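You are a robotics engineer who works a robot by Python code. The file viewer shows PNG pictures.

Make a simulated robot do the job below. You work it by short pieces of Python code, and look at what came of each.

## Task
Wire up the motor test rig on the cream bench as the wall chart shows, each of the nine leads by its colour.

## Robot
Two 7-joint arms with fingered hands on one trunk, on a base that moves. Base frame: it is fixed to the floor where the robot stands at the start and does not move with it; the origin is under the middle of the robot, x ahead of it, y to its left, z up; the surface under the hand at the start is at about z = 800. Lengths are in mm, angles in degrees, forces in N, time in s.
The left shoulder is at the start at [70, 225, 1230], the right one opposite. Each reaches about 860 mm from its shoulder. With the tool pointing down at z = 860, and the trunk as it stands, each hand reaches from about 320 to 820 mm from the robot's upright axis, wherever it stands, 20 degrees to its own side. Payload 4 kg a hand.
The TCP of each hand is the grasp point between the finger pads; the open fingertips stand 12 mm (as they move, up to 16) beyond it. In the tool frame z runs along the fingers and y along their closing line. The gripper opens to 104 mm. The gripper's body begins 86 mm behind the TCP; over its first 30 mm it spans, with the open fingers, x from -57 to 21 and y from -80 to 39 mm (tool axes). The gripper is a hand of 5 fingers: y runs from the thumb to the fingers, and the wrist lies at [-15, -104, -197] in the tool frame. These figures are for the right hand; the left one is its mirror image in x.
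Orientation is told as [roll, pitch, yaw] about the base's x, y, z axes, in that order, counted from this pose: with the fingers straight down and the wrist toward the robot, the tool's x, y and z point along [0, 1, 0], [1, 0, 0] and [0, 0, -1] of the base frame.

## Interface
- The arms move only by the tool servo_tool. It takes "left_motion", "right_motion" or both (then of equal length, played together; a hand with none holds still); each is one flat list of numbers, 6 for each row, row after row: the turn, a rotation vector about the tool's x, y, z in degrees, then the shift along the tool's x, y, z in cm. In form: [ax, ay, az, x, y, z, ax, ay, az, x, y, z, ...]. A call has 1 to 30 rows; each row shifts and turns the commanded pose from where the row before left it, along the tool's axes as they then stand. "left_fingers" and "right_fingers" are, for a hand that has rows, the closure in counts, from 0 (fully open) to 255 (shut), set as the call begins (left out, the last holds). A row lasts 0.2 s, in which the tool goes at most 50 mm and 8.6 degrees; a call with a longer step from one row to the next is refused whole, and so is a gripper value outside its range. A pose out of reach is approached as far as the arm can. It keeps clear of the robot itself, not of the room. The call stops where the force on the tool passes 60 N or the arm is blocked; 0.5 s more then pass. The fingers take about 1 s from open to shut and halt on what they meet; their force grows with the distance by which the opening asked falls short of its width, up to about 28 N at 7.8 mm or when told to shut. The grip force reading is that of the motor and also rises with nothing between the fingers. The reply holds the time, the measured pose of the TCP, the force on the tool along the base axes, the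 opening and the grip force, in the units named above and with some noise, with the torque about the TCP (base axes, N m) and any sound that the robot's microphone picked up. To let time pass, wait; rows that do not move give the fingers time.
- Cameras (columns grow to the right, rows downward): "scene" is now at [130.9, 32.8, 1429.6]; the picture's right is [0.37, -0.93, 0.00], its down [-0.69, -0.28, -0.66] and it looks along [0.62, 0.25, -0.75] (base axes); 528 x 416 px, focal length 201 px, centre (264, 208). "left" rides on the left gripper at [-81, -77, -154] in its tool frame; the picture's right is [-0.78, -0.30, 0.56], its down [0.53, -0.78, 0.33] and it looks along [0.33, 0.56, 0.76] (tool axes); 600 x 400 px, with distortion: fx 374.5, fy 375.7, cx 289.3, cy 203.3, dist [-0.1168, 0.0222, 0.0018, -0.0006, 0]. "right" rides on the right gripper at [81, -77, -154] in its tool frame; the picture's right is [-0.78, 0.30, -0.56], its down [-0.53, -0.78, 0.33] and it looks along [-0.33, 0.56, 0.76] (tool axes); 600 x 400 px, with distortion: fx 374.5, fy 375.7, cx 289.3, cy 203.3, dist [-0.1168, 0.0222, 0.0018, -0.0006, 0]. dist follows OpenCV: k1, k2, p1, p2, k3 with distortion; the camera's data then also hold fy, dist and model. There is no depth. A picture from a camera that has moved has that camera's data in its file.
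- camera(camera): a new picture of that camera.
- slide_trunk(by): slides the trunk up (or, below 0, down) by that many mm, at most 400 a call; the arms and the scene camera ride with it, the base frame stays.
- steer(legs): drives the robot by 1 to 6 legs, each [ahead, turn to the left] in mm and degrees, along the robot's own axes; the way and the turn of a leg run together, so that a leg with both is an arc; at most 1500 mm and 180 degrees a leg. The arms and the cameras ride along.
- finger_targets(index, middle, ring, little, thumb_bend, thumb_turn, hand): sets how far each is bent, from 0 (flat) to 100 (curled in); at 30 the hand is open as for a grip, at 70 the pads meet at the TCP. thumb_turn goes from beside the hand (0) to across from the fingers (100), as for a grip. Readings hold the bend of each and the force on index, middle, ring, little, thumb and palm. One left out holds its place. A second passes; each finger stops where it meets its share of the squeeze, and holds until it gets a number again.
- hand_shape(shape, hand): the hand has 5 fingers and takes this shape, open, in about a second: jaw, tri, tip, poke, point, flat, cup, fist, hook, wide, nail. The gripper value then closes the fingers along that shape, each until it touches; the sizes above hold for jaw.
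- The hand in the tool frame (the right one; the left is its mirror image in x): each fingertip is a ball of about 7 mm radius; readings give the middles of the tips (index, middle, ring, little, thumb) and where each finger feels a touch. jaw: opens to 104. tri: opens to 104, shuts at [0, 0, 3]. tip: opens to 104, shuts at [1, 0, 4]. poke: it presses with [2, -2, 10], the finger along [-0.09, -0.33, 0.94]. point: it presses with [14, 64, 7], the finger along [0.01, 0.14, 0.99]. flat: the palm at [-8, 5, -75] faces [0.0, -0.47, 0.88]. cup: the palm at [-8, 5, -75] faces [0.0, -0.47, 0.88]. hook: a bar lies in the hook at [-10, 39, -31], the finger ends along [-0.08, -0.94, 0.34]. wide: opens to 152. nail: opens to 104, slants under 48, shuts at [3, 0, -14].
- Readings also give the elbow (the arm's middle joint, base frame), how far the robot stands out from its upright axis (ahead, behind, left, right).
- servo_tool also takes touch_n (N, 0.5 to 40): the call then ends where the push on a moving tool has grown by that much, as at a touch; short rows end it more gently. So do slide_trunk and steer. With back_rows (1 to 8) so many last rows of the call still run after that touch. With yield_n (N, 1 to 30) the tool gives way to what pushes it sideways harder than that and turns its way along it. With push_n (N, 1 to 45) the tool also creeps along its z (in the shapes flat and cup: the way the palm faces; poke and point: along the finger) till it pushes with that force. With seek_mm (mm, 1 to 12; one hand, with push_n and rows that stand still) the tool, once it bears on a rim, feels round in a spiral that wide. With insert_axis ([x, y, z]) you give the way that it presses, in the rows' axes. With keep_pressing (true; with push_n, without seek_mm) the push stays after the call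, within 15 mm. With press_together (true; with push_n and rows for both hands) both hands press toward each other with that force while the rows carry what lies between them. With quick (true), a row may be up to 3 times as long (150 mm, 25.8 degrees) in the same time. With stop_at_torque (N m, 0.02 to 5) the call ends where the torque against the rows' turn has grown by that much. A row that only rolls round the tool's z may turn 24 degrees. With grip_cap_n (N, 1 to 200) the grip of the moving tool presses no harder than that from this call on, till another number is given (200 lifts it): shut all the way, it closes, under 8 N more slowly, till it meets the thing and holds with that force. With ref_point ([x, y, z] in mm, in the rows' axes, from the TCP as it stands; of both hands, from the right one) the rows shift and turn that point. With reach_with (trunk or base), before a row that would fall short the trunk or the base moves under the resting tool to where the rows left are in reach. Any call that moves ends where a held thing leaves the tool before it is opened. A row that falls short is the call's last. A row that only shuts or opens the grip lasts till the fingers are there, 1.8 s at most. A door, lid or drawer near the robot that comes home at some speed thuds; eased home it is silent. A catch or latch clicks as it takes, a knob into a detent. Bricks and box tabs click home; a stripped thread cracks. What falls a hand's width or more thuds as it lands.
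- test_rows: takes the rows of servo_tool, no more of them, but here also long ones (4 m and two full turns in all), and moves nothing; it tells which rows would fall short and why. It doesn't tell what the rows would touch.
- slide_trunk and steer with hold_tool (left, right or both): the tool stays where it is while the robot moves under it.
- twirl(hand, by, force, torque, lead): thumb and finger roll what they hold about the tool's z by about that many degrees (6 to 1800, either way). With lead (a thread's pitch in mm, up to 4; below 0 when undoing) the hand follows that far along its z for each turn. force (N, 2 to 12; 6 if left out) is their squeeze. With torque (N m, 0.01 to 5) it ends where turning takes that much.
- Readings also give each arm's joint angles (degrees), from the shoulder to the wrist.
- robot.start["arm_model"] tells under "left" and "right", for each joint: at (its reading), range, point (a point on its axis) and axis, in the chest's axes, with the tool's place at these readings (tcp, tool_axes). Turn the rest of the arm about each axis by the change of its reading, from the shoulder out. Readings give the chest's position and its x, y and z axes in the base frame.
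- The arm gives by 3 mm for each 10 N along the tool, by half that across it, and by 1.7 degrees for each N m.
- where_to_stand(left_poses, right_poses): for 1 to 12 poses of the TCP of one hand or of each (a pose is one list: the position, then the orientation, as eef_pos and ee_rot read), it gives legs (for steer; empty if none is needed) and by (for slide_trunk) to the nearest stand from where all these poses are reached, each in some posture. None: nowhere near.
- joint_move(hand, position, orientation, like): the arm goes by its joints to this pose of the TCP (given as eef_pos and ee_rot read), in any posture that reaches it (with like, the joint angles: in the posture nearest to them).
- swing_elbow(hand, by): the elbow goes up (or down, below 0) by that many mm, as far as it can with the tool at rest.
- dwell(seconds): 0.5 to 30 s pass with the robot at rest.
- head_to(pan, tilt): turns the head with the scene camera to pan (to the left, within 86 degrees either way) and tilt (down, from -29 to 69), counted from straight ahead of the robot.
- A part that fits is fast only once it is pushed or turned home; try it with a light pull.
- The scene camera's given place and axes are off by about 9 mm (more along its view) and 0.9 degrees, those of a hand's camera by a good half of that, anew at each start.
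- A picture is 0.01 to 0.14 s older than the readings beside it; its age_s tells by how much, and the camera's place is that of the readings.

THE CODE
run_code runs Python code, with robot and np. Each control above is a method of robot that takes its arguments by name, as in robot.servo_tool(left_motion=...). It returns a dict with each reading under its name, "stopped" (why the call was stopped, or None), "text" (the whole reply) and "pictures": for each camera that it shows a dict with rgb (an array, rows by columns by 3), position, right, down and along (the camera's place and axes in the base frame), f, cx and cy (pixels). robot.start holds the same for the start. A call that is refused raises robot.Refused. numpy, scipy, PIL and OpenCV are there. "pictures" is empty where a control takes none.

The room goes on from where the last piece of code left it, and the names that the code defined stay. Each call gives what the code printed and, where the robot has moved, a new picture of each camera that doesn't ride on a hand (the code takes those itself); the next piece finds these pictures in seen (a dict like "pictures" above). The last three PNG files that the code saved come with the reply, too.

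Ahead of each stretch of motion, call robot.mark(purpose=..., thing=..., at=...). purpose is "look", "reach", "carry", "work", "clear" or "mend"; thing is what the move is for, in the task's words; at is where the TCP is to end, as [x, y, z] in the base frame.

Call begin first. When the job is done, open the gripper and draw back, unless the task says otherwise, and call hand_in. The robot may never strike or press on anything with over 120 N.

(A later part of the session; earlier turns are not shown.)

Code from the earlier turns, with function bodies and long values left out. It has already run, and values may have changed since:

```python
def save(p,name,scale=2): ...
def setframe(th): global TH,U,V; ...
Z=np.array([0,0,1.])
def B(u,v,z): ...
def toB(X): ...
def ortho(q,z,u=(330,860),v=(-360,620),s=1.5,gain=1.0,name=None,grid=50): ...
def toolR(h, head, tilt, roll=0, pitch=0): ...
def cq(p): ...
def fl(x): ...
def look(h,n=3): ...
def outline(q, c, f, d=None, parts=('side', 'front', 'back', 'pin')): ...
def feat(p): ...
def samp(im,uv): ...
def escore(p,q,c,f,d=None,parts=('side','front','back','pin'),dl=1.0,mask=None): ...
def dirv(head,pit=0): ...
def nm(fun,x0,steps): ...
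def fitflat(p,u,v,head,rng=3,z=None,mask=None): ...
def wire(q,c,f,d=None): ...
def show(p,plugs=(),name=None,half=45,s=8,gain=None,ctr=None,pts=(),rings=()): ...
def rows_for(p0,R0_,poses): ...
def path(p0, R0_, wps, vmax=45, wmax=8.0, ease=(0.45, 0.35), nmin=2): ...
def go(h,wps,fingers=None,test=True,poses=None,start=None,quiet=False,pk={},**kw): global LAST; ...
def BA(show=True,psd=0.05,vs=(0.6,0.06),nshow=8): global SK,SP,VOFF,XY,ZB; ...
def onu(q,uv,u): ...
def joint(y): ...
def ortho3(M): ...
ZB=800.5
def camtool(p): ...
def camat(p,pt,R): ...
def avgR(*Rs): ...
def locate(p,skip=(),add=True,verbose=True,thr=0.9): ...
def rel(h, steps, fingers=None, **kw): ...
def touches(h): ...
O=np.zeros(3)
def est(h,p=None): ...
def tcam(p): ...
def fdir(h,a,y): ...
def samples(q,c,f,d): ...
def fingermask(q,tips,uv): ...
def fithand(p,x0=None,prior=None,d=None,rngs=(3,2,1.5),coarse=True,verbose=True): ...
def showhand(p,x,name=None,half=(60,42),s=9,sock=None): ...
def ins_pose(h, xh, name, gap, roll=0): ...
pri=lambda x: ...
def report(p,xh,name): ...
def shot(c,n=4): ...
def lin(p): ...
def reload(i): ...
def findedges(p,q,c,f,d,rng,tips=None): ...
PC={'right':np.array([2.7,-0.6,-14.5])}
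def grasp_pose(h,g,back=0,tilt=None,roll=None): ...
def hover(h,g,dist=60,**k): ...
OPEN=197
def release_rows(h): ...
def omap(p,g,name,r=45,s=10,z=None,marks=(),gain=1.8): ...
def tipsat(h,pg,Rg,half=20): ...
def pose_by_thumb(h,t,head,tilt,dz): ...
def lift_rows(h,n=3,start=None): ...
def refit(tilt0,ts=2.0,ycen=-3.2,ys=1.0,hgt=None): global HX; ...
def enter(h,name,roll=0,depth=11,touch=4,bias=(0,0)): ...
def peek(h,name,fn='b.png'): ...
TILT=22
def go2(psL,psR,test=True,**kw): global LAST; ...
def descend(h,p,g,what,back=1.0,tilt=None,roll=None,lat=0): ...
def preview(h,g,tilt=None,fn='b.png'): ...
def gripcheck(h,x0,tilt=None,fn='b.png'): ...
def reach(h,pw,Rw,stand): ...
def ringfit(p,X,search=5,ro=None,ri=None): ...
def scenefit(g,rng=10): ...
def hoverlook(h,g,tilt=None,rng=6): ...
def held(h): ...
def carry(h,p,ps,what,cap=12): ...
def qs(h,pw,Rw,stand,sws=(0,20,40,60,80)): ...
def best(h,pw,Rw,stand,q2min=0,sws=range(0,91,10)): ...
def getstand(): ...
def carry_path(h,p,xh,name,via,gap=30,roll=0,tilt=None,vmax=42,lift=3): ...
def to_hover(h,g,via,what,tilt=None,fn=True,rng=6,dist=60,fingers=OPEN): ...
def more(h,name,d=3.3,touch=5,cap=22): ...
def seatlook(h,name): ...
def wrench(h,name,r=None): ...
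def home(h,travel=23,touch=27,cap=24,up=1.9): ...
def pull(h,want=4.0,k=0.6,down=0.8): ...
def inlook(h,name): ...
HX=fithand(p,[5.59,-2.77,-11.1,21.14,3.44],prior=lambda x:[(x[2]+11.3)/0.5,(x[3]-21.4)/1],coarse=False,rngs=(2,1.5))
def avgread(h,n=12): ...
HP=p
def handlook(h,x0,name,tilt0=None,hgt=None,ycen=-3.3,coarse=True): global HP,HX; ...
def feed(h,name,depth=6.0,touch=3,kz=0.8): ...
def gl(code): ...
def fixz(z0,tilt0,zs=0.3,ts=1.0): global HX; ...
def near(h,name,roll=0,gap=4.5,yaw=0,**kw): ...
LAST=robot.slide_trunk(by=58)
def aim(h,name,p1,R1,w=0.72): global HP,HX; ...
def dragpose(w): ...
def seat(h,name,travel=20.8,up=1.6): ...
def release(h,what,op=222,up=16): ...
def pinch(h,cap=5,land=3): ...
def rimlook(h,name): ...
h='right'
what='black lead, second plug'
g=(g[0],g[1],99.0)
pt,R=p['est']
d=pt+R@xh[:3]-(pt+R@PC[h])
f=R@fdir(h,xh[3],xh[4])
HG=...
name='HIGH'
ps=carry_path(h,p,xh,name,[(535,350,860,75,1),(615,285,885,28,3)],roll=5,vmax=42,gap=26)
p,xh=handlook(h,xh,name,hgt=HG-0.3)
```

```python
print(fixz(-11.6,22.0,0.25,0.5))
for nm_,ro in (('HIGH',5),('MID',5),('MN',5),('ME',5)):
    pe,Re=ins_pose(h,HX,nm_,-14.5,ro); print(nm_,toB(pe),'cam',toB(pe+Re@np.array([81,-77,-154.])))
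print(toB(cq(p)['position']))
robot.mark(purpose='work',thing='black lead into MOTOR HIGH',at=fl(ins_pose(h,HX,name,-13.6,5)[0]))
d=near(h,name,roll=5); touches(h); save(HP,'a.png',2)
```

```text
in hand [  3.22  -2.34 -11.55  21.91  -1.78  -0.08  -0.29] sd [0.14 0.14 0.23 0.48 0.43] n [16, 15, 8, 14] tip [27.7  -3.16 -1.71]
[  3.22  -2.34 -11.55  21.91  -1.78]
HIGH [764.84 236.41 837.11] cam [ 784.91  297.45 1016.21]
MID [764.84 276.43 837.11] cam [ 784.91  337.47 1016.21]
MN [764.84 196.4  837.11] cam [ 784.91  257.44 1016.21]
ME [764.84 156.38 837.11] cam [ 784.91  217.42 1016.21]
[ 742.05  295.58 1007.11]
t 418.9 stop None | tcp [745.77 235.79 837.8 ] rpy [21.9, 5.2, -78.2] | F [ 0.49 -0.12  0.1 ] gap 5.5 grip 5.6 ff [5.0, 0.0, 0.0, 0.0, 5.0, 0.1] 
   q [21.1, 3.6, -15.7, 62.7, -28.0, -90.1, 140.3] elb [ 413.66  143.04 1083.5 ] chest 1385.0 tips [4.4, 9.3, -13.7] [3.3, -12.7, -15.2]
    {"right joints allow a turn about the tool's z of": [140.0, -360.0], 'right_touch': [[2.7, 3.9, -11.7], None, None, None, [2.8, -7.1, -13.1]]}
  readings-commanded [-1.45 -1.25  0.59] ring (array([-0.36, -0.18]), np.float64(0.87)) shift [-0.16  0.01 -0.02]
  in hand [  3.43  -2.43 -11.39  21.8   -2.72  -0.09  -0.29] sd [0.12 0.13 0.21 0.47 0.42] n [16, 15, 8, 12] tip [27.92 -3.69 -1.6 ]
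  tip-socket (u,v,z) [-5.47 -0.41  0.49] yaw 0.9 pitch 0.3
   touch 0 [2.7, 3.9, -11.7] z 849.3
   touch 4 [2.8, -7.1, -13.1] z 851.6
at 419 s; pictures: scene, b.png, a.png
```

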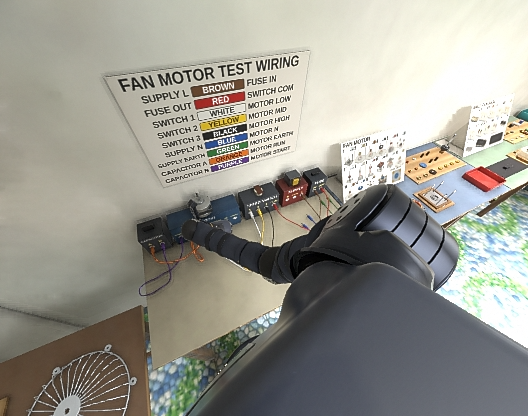

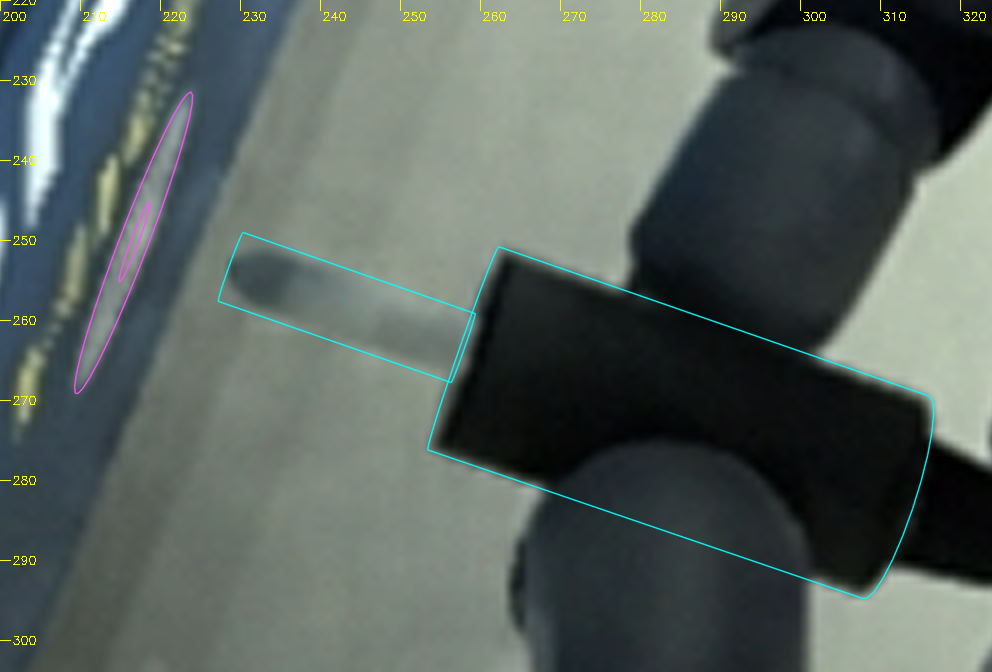

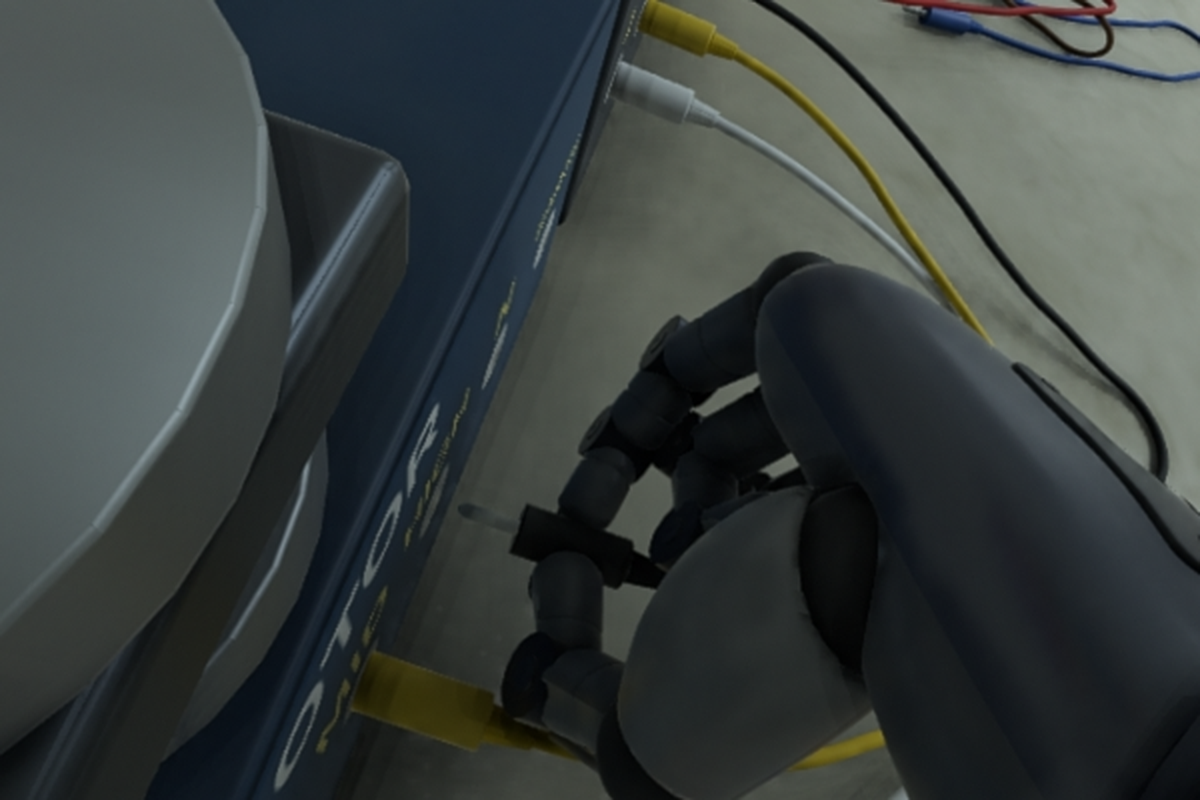

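```python
dd,slip=feed(h,name,touch=2.5,kz=0.3)
```

```text
tip-socket (u,v,z) [-5.47 -0.41  0.49] yaw 0.9 pitch 0.3
t 421.1 stop stopped in row 8 (right hand): the force on the tool changed by as much as was asked; the commanded pose now lies on the row's line, as far along as the tool got | tcp [753.12 235.96 837.  ] rpy [22.0, 5.2, -78.3] | F [-0.43 -0.51  0.2 ] gap 5.2 grip 7.2 ff [6.1, 0.0, 0.0, 0.0, 7.2, 0.1] 
   q [22.6, 3.6, -15.3, 60.5, -27.8, -89.1, 140.1] elb [ 427.18  145.73 1085.2 ] chest 1385.0 tips [3.6, 8.9, -14.4] [3.3, -12.7, -15.2]
    {"right joints allow a turn about the tool's z of": [100.0, -360.0], 'stopped in row 8 (right hand)': "the force on the tool changed by as much as was asked; the commanded pose now lies on the row's line, as far along as the tool got", 'right_touch': [[3.1, 5.0, -11.6], None, None, None, [3.9, -7.8, -12.0]]}
   rows 8 miss [-4.12 -0.34 -0.62] [ 0.02 -0.1  -0.11]
   touch 0 [3.1, 5.0, -11.6] z 848.4
   touch 4 [3.9, -7.8, -12.0] z 850.2
  F [-0.43 -0.51  0.2 ] T about TCP [0.01 0.02 0.  ] about the pin [-0.    0.03  0.01] tcp-socket [-22.37  -1.79 -12.19]
  in hand [  3.41  -2.51 -11.26  21.78  -3.83  -0.11  -0.38] sd [0.24 0.22 0.42 0.88 0.53] n [16, 15, 8, 15] tip [27.87 -4.28 -1.49]
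  tip-socket (u,v,z) [ 2.47  0.44 -0.4 ] yaw 1.9 pitch 0.5
  slip in hand -0.0
at 421 s; pictures: scene, b.png
```

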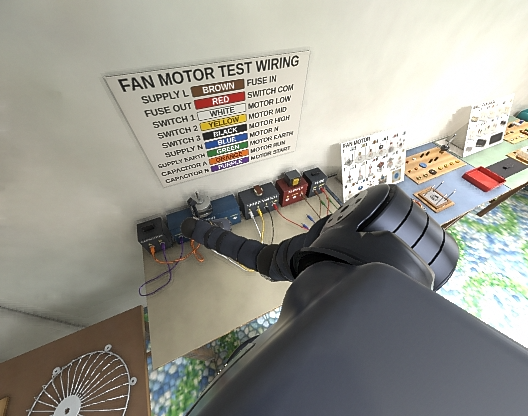

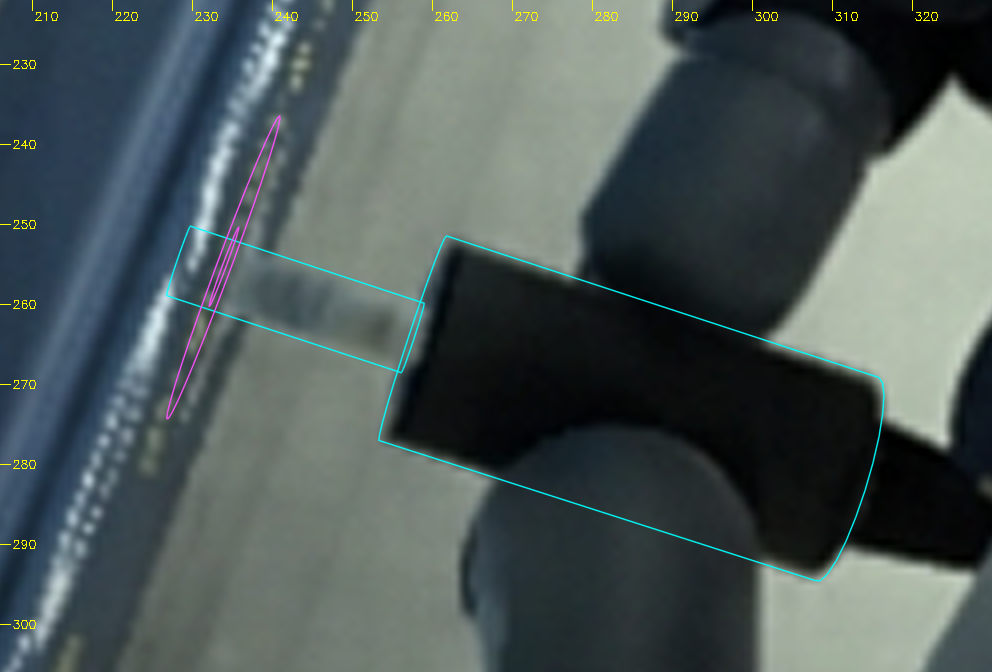

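```python
ok=seat(h,name,21.0,1.6); print(ok)
```

```text
grip 24.1
   touch 0 [4.0, 4.0, -10.0] z 847.5
   touch 4 [4.8, -8.3, -10.8] z 849.6
  F [-1.42  1.37  1.2 ] T about TCP [ 0.03 -0.03  0.06] about the pin [0.05 0.02 0.02] tcp-socket [-21.84  -0.88 -12.09]
t 424.5 stop None | tcp [766.48 237.15 839.3 ] rpy [21.5, 5.2, -78.2] | F [-18.23   2.47  -0.7 ] gap 4.4 grip 24.1 ff [23.3, 0.1, 0.0, 0.0, 26.1, 0.0] 
   q [25.9, 3.5, -14.7, 55.5, -27.3, -87.3, 139.8] elb [ 436.1   152.83 1097.2 ] chest 1386.1 tips [4.4, 7.9, -12.8] [1.9, -11.8, -15.7]
    {"right joints allow a turn about the tool's z of": [70.0, -360.0], 'heard': 'snap', 'right_touch': [[3.5, 4.3, -10.1], None, None, None, [2.9, -6.6, -10.8]]}
   rows 10 miss [-8.17  0.28  0.6 ] [-0.08  0.39  0.04]
   touch 0 [3.5, 4.3, -10.1] z 849.5
   touch 4 [2.9, -6.6, -10.8] z 851.0
  F [-18.23   2.47  -0.7 ] T about TCP [ 0.01 -0.16  0.03] about the pin [ 0.04  0.01 -0.01] tcp-socket [-9.01 -0.6  -9.89]
t 425.8 stop None | tcp [766.07 236.73 838.2 ] rpy [22.0, 5.1, -78.2] | F [ 3.87  1.53 -1.2 ] gap 3.6 grip 24.3 ff [20.1, 0.0, 0.0, 0.0, 23.4, 0.0] 
   q [24.6, 3.5, -14.7, 57.7, -27.9, -88.0, 139.8] elb [ 434.76  150.27 1091.4 ] chest 1383.4 tips [4.4, 7.9, -12.8] [1.7, -11.6, -14.5]
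    {"right joints allow a turn about the tool's z of": [90.0, -360.0], 'left_mean force': [-0.05, -0.33, 0.8], 'right_mean force': [3.19, 2.37, -1.3], 'right_touch': [[3.2, 4.3, -9.6], None, None, None, [4.2, -7.4, -11.4]]}
   rows 6 miss [13.6  -0.42 -0.3 ] [ 0.   -0.51 -0.04]
  pull 3.7 N
True
at 426 s; pictures: scene, b.png, a.png
```

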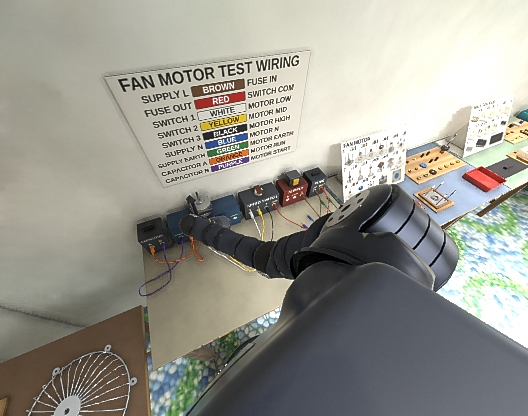

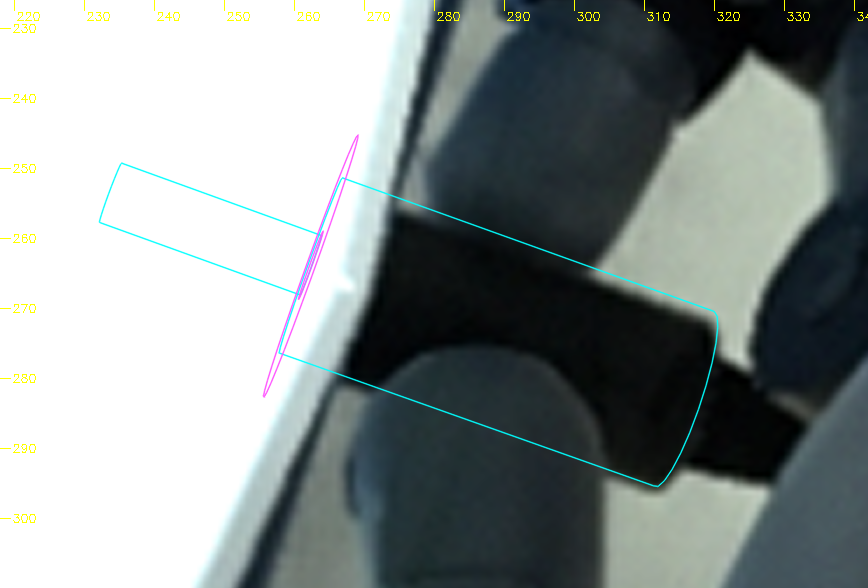

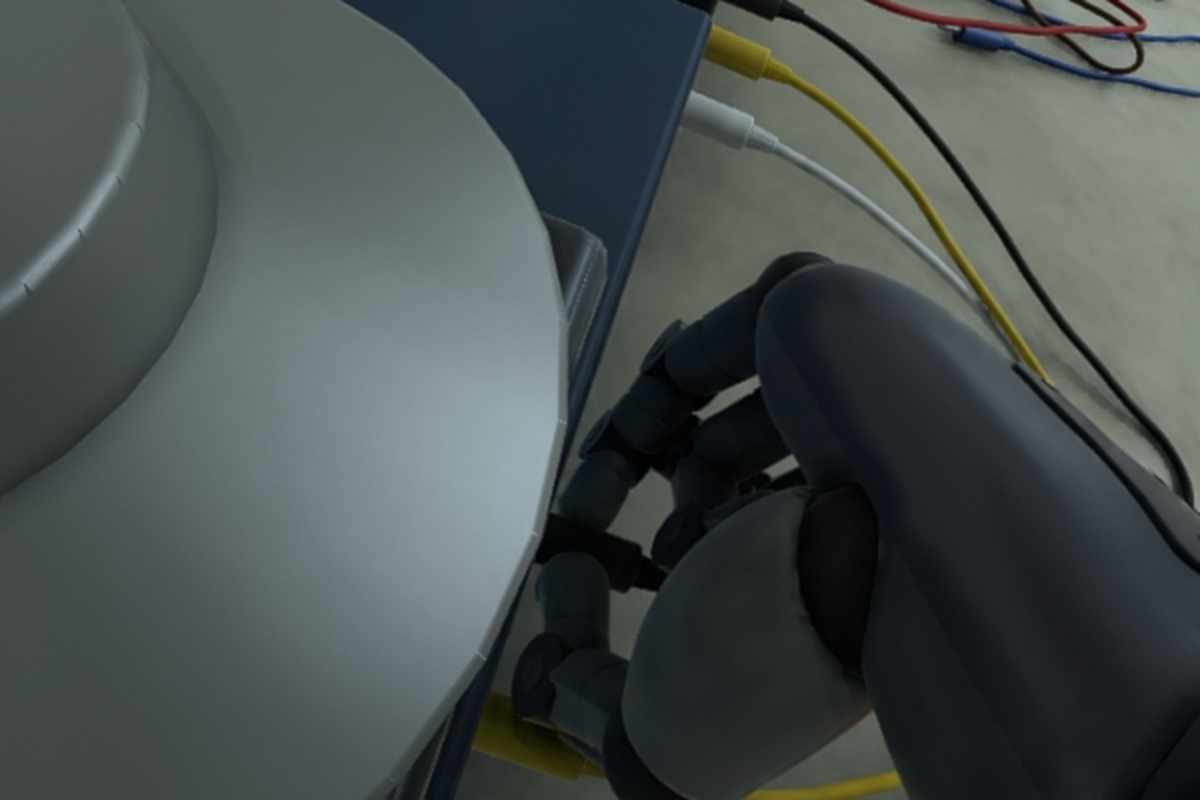

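```python
release(h,what)
g=(630,-130,12); what='blue lead, first plug'
ph,Rh=hover(h,(645,-150,10),90)
robot.mark(purpose='reach',thing=what,at=fl(grasp_pose(h,g)[0]))
r=go(h,[(B(735,228,885),toolR(h,0,22,3)),(B(665,60,905),toolR(h,4,22,0)),(ph,Rh)],fingers=OPEN)
p=look(h,5); pt,R=locate(p); save(p,'b.png',2)
ortho(cq(p),ZB+5,u=(450,800),v=(-400,0),s=3,name='a.png',gain=1.5,grid=20);
```

```text
t 427.2 stop None | tcp [760.19 237.54 853.8 ] rpy [22.0, 5.2, -78.3] | F [0.16 0.68 0.5 ] gap 14.3 grip 0.1 ff [0.0, 0.1, 0.1, 0.0, 0.0, 0.1] 
   q [23.3, 3.6, -14.6, 62.6, -28.0, -91.2, 138.2] elb [ 427.14  146.87 1087.2 ] chest 1383.8 tips [3.5, 14.1, -13.0] [1.4, -14.9, -15.2]
    {"right joints allow a turn about the tool's z of": [100.0, -360.0]}
   rows 4 miss [-2.97  0.03  0.18] [ 0.1   0.02 -0.1 ]
t 430.1 stop None | tcp [ 615.08 -156.36  876.8 ] rpy [22.1, 0.2, -66.4] | F [ 0.56  0.17 -0.3 ] gap 23.1 grip 0.0 ff [0.0, 0.0, 0.0, 0.0, 0.1, 0.1] 
   q [-39.5, 35.6, 18.2, 102.6, -3.7, -64.2, 123.3] elb [ 228.62 -148.15 1168.9 ] chest 1382.7 tips [1.4, 18.8, -12.9] [2.0, -19.2, -15.1]
    {"right joints allow a turn about the tool's z of": [130.0, -350.0]}
   rows 12 miss [ 0.29 -0.42 -2.21] [ 0.22 -0.01 -0.03]
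  rings ['SE'] shift [0.57 0.09 0.42] rot [ 0.01 -0.02  0.  ] res 0.07
at 430 s; pictures: scene, b.png, a.png
```

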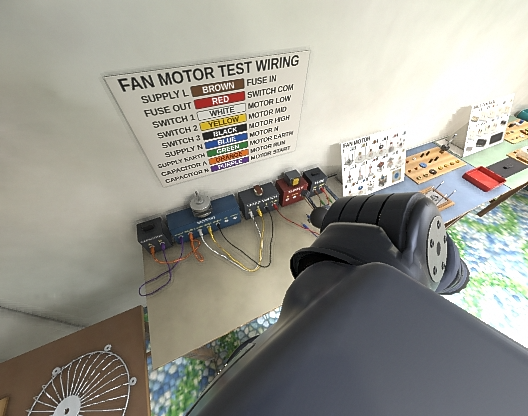

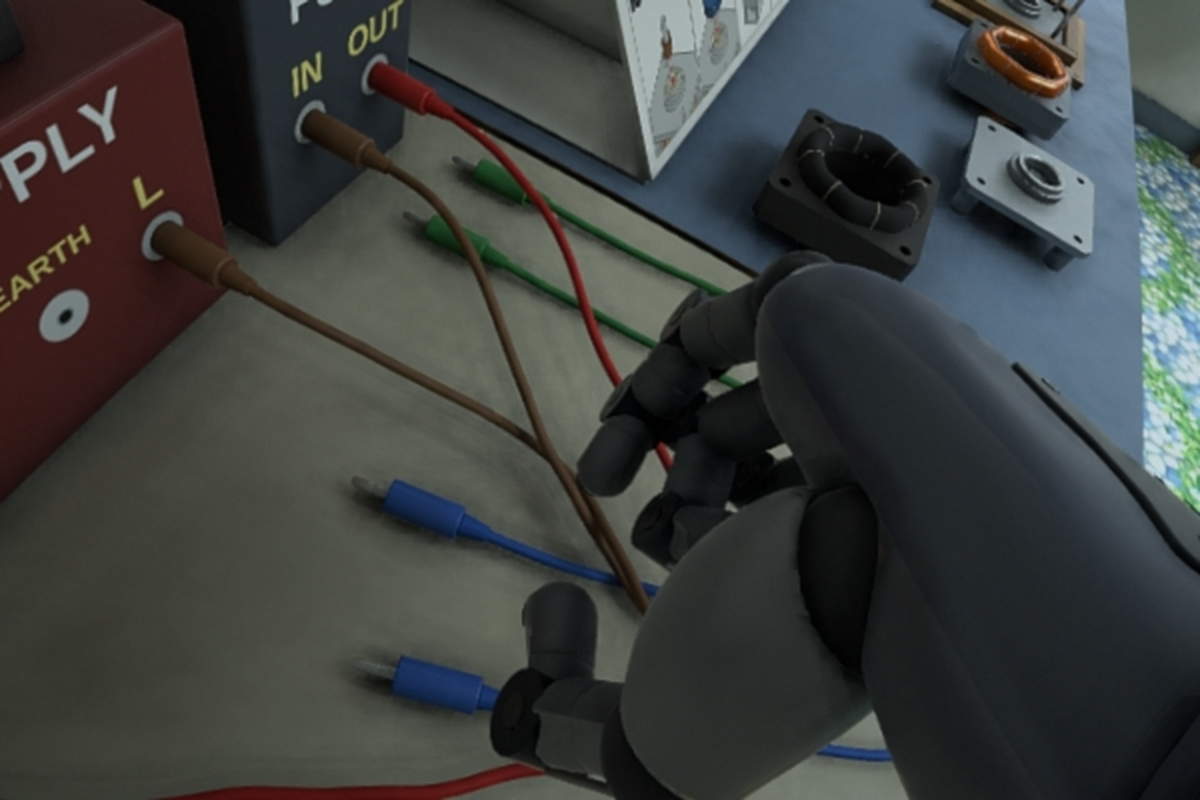

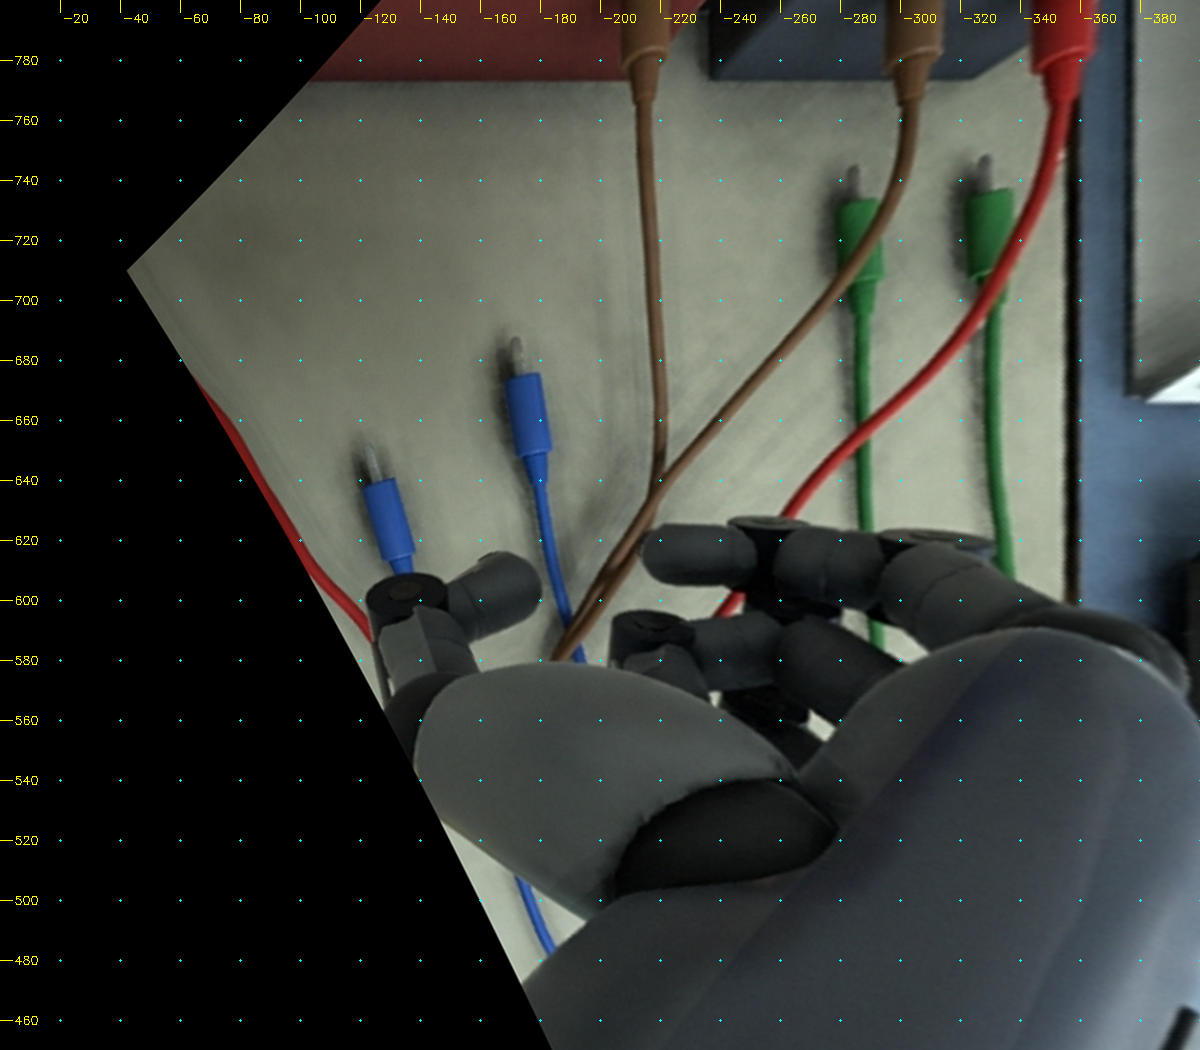

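```python
p,g=hoverlook(h,(663,-176,7),TILT,4); print(g, OPEN)
x1,s1=fitflat(p,628,-129,13,rng=4); print(x1,s1)
```

```text
rings ['SE'] shift [0.57 0.09 0.42] rot [ 0.01 -0.02  0.  ] res 0.07
  plug [ 661.26 -175.47    9.93] 3.48
(np.float64(661.2607309083835), np.float64(-175.46745174102168), np.float64(9.932707997165735)) 197
[ 626.82 -129.17   16.49] 3.609900154191021
at 430 s; pictures: a.png
```

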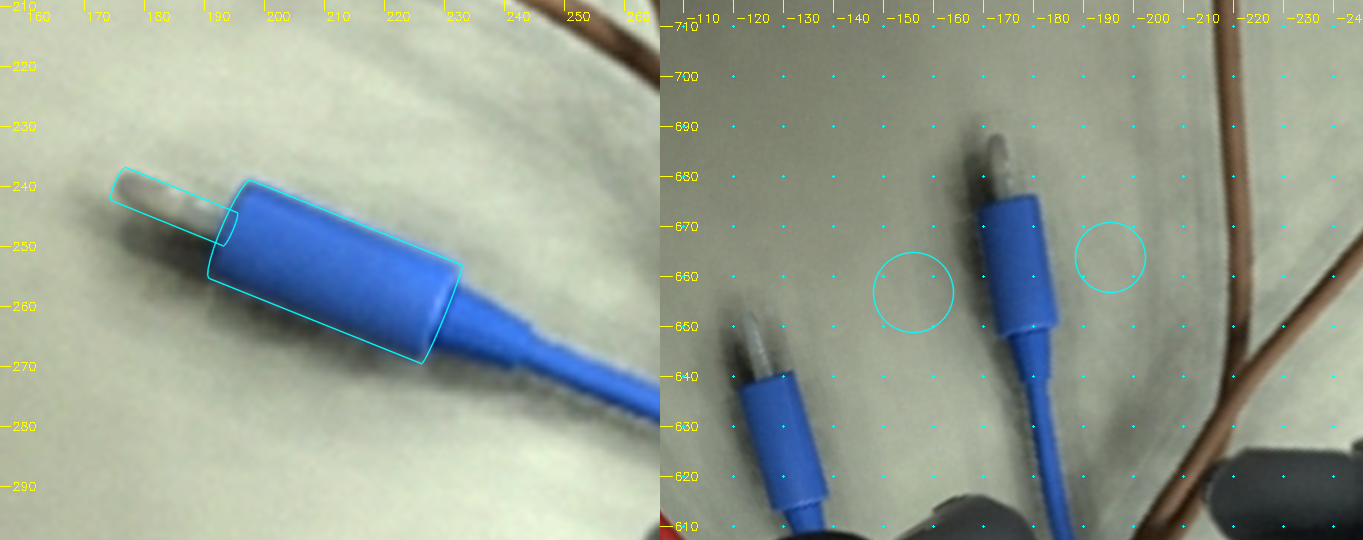

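```python
def descend(h,p,g,what,back=1.0,tilt=None,roll=None,lat=0,fingers=None,vmax=17,via=[]):
    pg,Rg=grasp_pose(h,g,back,tilt,roll); pg=pg+Rg[:,1]*lat
    robot.mark(purpose='reach',thing=what,at=fl(pg))
    ps=path(*p['est'],via+[(pg+Z*18-dirv(g[2])*2,Rg),(pg+Z*1.5,Rg)],vmax=vmax,wmax=5,ease=(0.6,0.25))
    r=go(h,None,poses=ps,start=p['est'],fingers=fingers); touches(h); return pg,Rg
g=(g[0],g[1],9.3)
pg,Rg=grasp_pose(h,g,2.2)
pg,Rg=descend(h,p,g,what,back=2.2,fingers=205,vmax=20,via=[(pg+Z*45-dirv(g[2])*10+V*4,Rg)])
p,xh=preview(h,g,fn='a.png'); save(p,'b.png',2)
```

```text
t 431.7 stop None | tcp [ 660.1  -177.77  799.5 ] rpy [21.6, -0.3, -67.0] | F [-1.19  0.19 -0.5 ] gap 21.2 grip 0.0 ff [0.0, 0.0, 0.1, 0.0, 0.0, 0.0] 
   q [-23.4, 35.0, 10.1, 77.6, -7.7, -52.6, 123.4] elb [ 287.22 -113.18 1127.5 ] chest 1383.1 tips [1.7, 18.6, -13.7] [2.8, -18.0, -15.0]
    {"right joints allow a turn about the tool's z of": [140.0, -160.0]}
   rows 7 miss [-1.98 -1.83  2.43] [-0.43  0.25  0.07]
  in hand [ 3.96 -1.94 -5.59 21.93 -0.2   0.09 -0.34] sd [0.15 0.14 0.26 0.86 0.52] n [29, 15, 8, 16] tip [28.45 -2.03  4.27]
  plug from pinch centre: along 4.5, side(+index) -1.3, tips above touch 4.2
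at 432 s; pictures: scene, a.png, b.png
```

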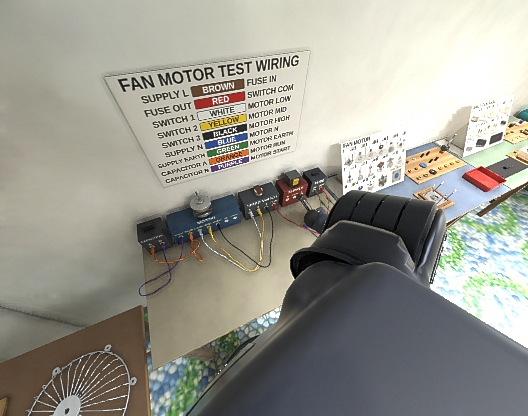

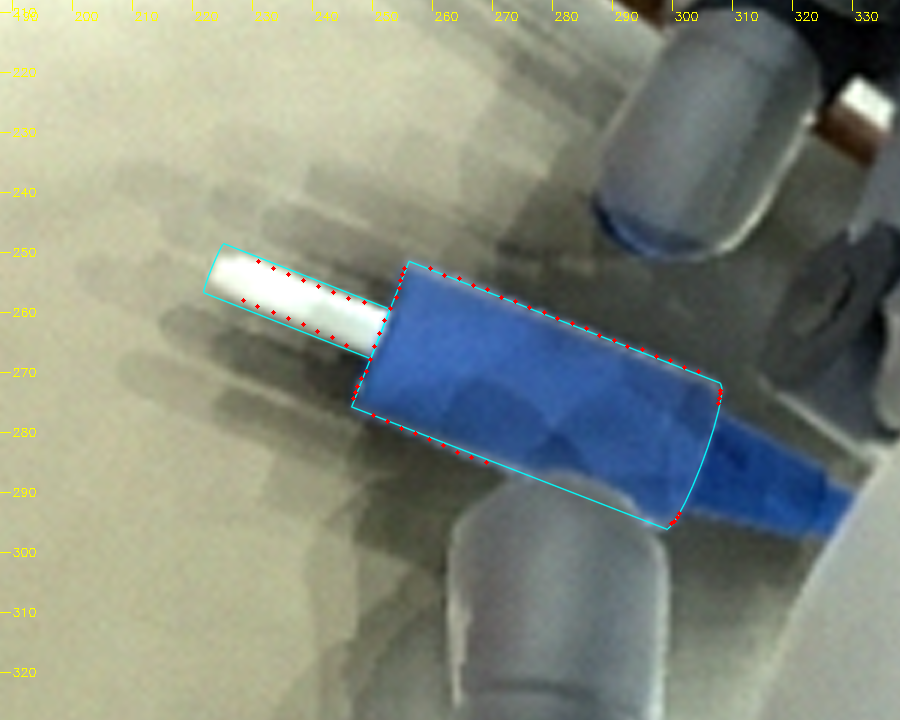

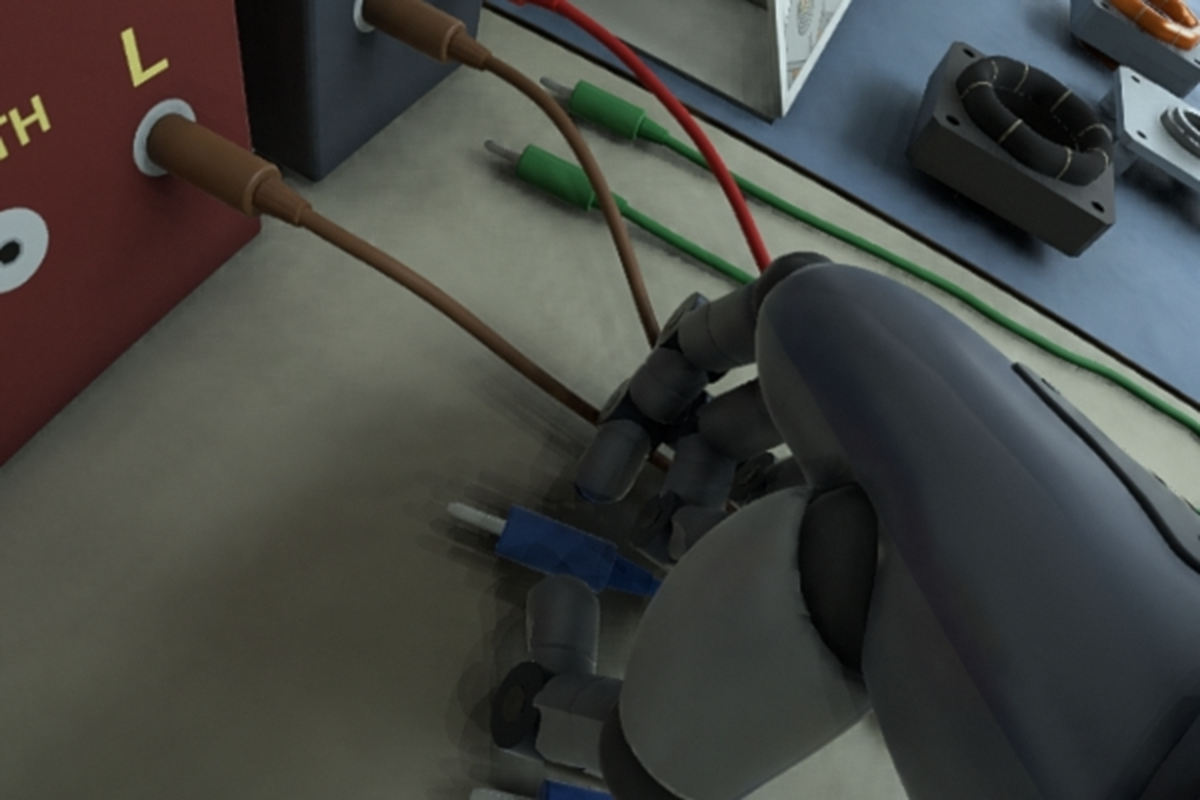

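```python
f=dirv(g[2])
rel(h,[(f*0.8-Z*1.6+V*0.4,O),(f*0.7-Z*1.4+V*0.4,O)],quiet=True)
pinch(h); p,xh,HG=gripcheck(h,[4,-3,-12,22,0]); print(held(h))
```

```text
landed z 793.3 F 3.5
   touch 4 [-2.3, -20.2, -8.3] z 800.1
t 434.4 stop None | tcp [ 662.83 -177.1   793.6 ] rpy [21.8, -0.2, -67.0] | F [ 0.03 -1.14  2.3 ] gap 8.1 grip 5.2 ff [2.8, 0.0, 0.0, 0.0, 2.9, 0.1] 
   q [-22.2, 34.6, 9.7, 76.0, -8.4, -51.6, 123.6] elb [ 292.66 -111.51 1128.5 ] chest 1383.1 tips [4.8, 10.2, -14.5] [2.4, -12.6, -16.2]
    {"right joints allow a turn about the tool's z of": [140.0, -60.0], 'right_touch': [[3.5, 3.8, -12.8], None, None, None, [1.6, -6.5, -13.5]]}
   touch 0 [3.5, 3.8, -12.8] z 806.8
   touch 4 [1.6, -6.5, -13.5] z 806.7
  in hand [  4.11  -2.31 -12.48  20.52  -3.15   0.01  -0.3 ] sd [0.65 0.61 1.19 1.97 0.97] n [25, 15, 8, 16] tip [28.79 -3.76 -3.24]
  axis over bench 6.2 height over TCP if on bench 12.9
True
at 434 s; pictures: scene, b.png
```

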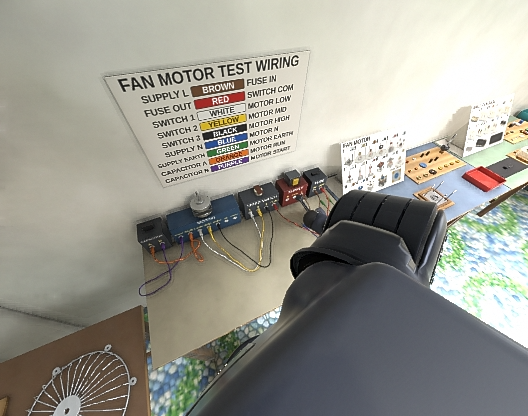

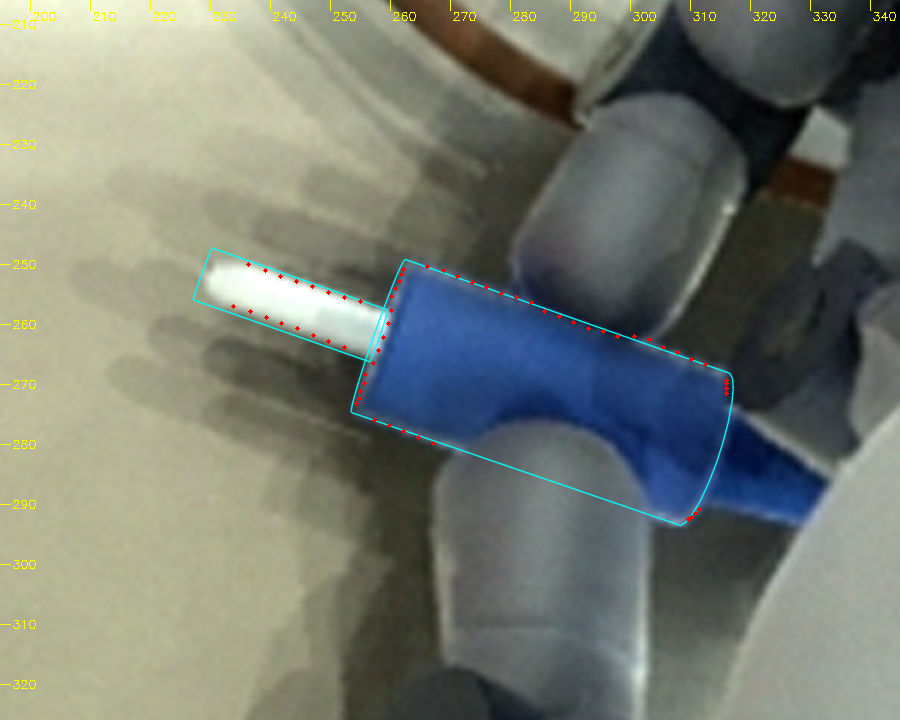

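```python
name='SN'
ps=carry_path(h,p,xh,name,[(674,-152,838,7,1)],roll=2,vmax=30,gap=26,lift=2)
for q_,R_ in ps[::2]: print(toB(q_))
carry(h,p,ps,what); print(held(h)); p,xh=handlook(h,xh,name,hgt=HG-0.3)
```

```text
8 every row is in reach
[ 662.95 -177.32  799.4 ]
[ 664.59 -172.53  816.22]
[ 682.26 -134.75  842.6 ]
[ 716.13 -110.92  839.89]
t 436.5 stop None | tcp [ 723.19 -110.65  835.7 ] rpy [22.0, 1.8, -79.5] | F [-0.12 -0.07  0.5 ] gap 5.9 grip 5.3 ff [5.2, 0.1, 0.0, 0.0, 5.1, 0.0] 
   q [-6.6, 31.1, 7.4, 77.9, -9.2, -72.6, 124.9] elb [ 348.98  -63.84 1101.2 ] chest 1383.2 tips [4.2, 8.7, -14.8] [0.7, -13.1, -14.6]
    {"right joints allow a turn about the tool's z of": [140.0, -360.0], 'right_touch': [[2.8, 3.6, -12.8], None, None, None, [1.7, -6.8, -14.9]]}
   rows 8 miss [-0.63  1.57 -0.3 ] [-0.17 -0.14  0.02]
   touch 0 [2.8, 3.6, -12.8] z 848.5
   touch 4 [1.7, -6.8, -14.9] z 850.4
True
  rings ['SN', 'SE'] shift [ 0.57 -0.36  0.13] rot [ 0.  0. -0.] res 0.11
  in hand [  3.68  -2.49 -11.42  23.    -3.43  -0.03  -0.31] sd [0.68 0.56 1.07 2.85 1.32] n [23, 15, 8, 16] tip [27.94 -4.07 -1.12]
  in hand [  3.96  -2.71 -11.85  22.07  -3.88  -0.06  -0.31] sd [0.33 0.29 0.55 1.45 0.74] n [23, 15, 8, 16] tip [28.37 -4.5  -1.95]
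  tip-socket (u,v,z) [-25.87   1.66  -1.14] yaw 0.7 pitch 0.1
at 437 s; pictures: scene, a.png
```

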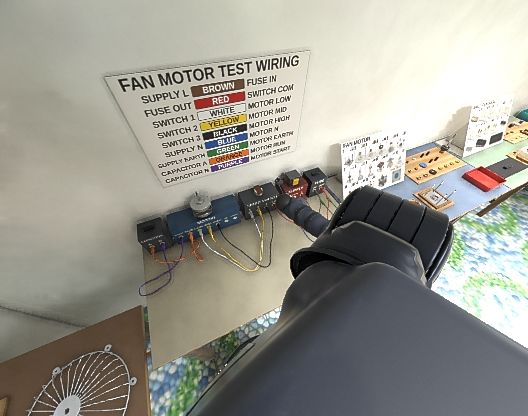

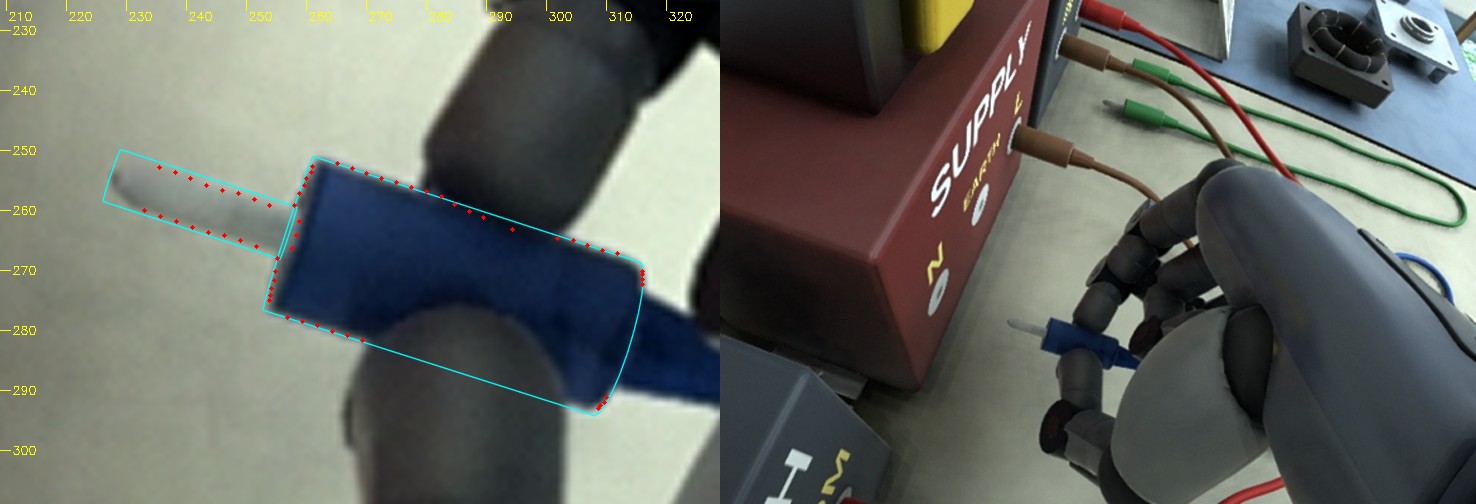

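```python
print(fixz(-11.9,22.0,0.25,0.6))
robot.mark(purpose='work',thing='blue lead into SUPPLY N',at=fl(ins_pose(h,HX,name,-13.6,2)[0]))
d=near(h,name,roll=2); touches(h)
```

```text
in hand [  3.98  -2.74 -11.88  22.01  -3.87  -0.07  -0.33] sd [0.14 0.14 0.24 0.57 0.46] n [24, 15, 8, 16] tip [28.4  -4.52 -2.  ]
[  3.98  -2.74 -11.88  22.01  -3.87]
t 437.9 stop None | tcp [ 746.61 -112.11  837.3 ] rpy [21.9, 2.0, -80.0] | F [-0.98  1.06 -0.5 ] gap 5.9 grip 5.1 ff [5.3, 0.0, 0.0, 0.0, 5.1, 0.0] 
   q [-1.9, 31.3, 6.6, 73.1, -9.4, -72.0, 123.8] elb [ 370.23  -53.87 1102.9 ] chest 1383.2 tips [4.2, 8.7, -14.8] [0.7, -13.1, -14.6]
    {"right joints allow a turn about the tool's z of": [110.0, -360.0], 'right_touch': [[2.8, 4.3, -13.2], None, None, None, [2.8, -7.3, -11.4]]}
  readings-commanded [ 1.11  0.6  -0.01] ring (array([0.86, 1.11]), np.float64(0.85)) shift [ 0.47 -0.28  0.15]
  in hand [  3.96  -2.75 -11.87  22.02  -3.68  -0.09  -0.29] sd [0.12 0.13 0.21 0.48 0.45] n [25, 15, 8, 16] tip [28.38 -4.44 -1.99]
  tip-socket (u,v,z) [-3.25  0.15  0.12] yaw -0.0 pitch -0.0
   touch 0 [2.8, 4.3, -13.2] z 850.4
   touch 4 [2.8, -7.3, -11.4] z 849.2
at 438 s; pictures: scene, b.png
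```

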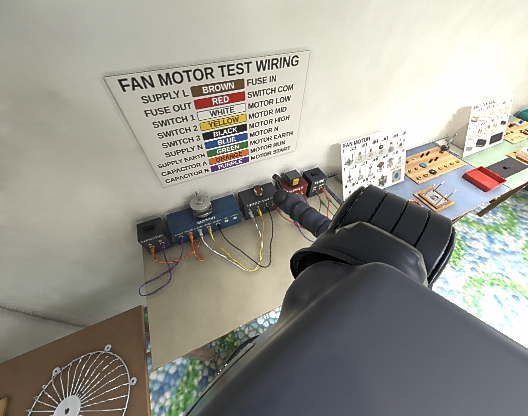

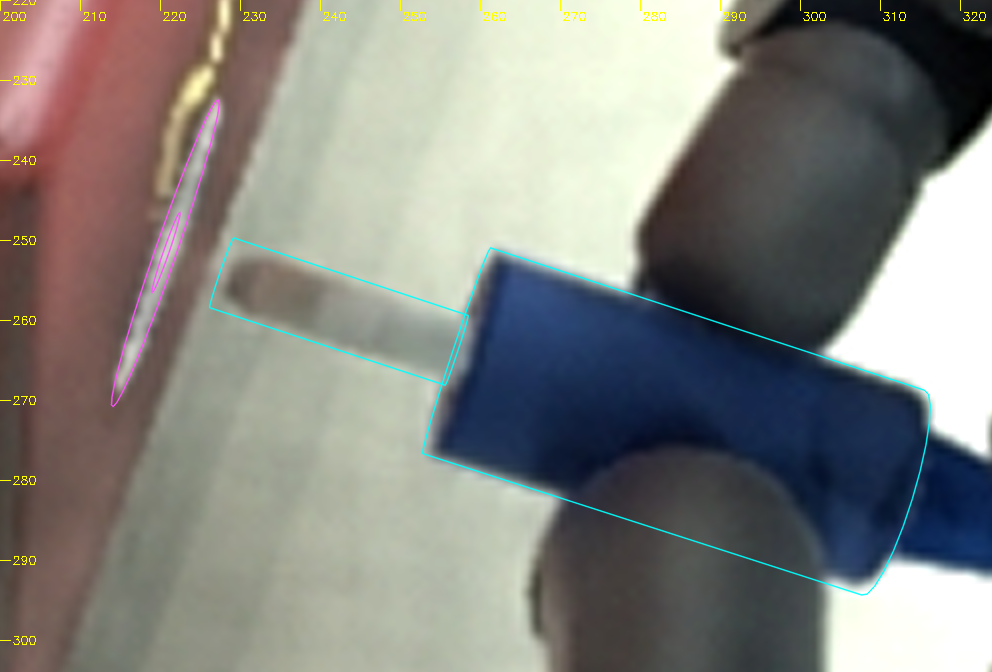

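```python
dd,slip=feed(h,name,touch=2.5,kz=-2)
```

```text
tip-socket (u,v,z) [-3.25  0.15  0.12] yaw -0.0 pitch -0.0
t 440.8 stop stopped in row 7 (right hand): the force on the tool changed by as much as was asked; the commanded pose now lies on the row's line, as far along as the tool got | tcp [ 752.97 -112.62  838.1 ] rpy [21.9, 2.0, -80.1] | F [-2.64 -0.29  0.1 ] gap 5.4 grip 10.6 ff [8.9, 0.0, 0.1, 0.1, 8.2, 0.0] 
   q [-0.4, 31.4, 6.3, 71.6, -9.5, -71.6, 123.4] elb [ 375.74  -51.09 1100.1 ] chest 1383.2 tips [5.1, 8.6, -13.3] [2.4, -12.7, -15.2]
    {"right joints allow a turn about the tool's z of": [110.0, -360.0], 'stopped in row 7 (right hand)': "the force on the tool changed by as much as was asked; the commanded pose now lies on the row's line, as far along as the tool got", 'right_touch': [[5.1, 3.3, -11.8], None, None, None, [3.9, -7.4, -12.0]]}
   rows 7 miss [-2.89 -0.49  0.61] [ 0.  -0.  -0.1]
   touch 0 [5.1, 3.3, -11.8] z 850.8
   touch 4 [3.9, -7.4, -12.0] z 850.9
  F [-2.64 -0.29  0.1 ] T about TCP [-0.    0.03 -0.02] about the pin [-0.01  0.06 -0.02] tcp-socket [-22.52  -2.29 -11.09]
  in hand [  3.98  -2.23 -11.75  21.84  -4.9   -0.1   -0.33] sd [0.24 0.22 0.42 0.87 0.54] n [22, 15, 8, 14] tip [28.4  -4.49 -1.96]
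  tip-socket (u,v,z) [ 3.04 -0.07  0.97] yaw 1.2 pitch 0.2
  slip in hand -0.0
at 441 s; pictures: scene, b.png
```

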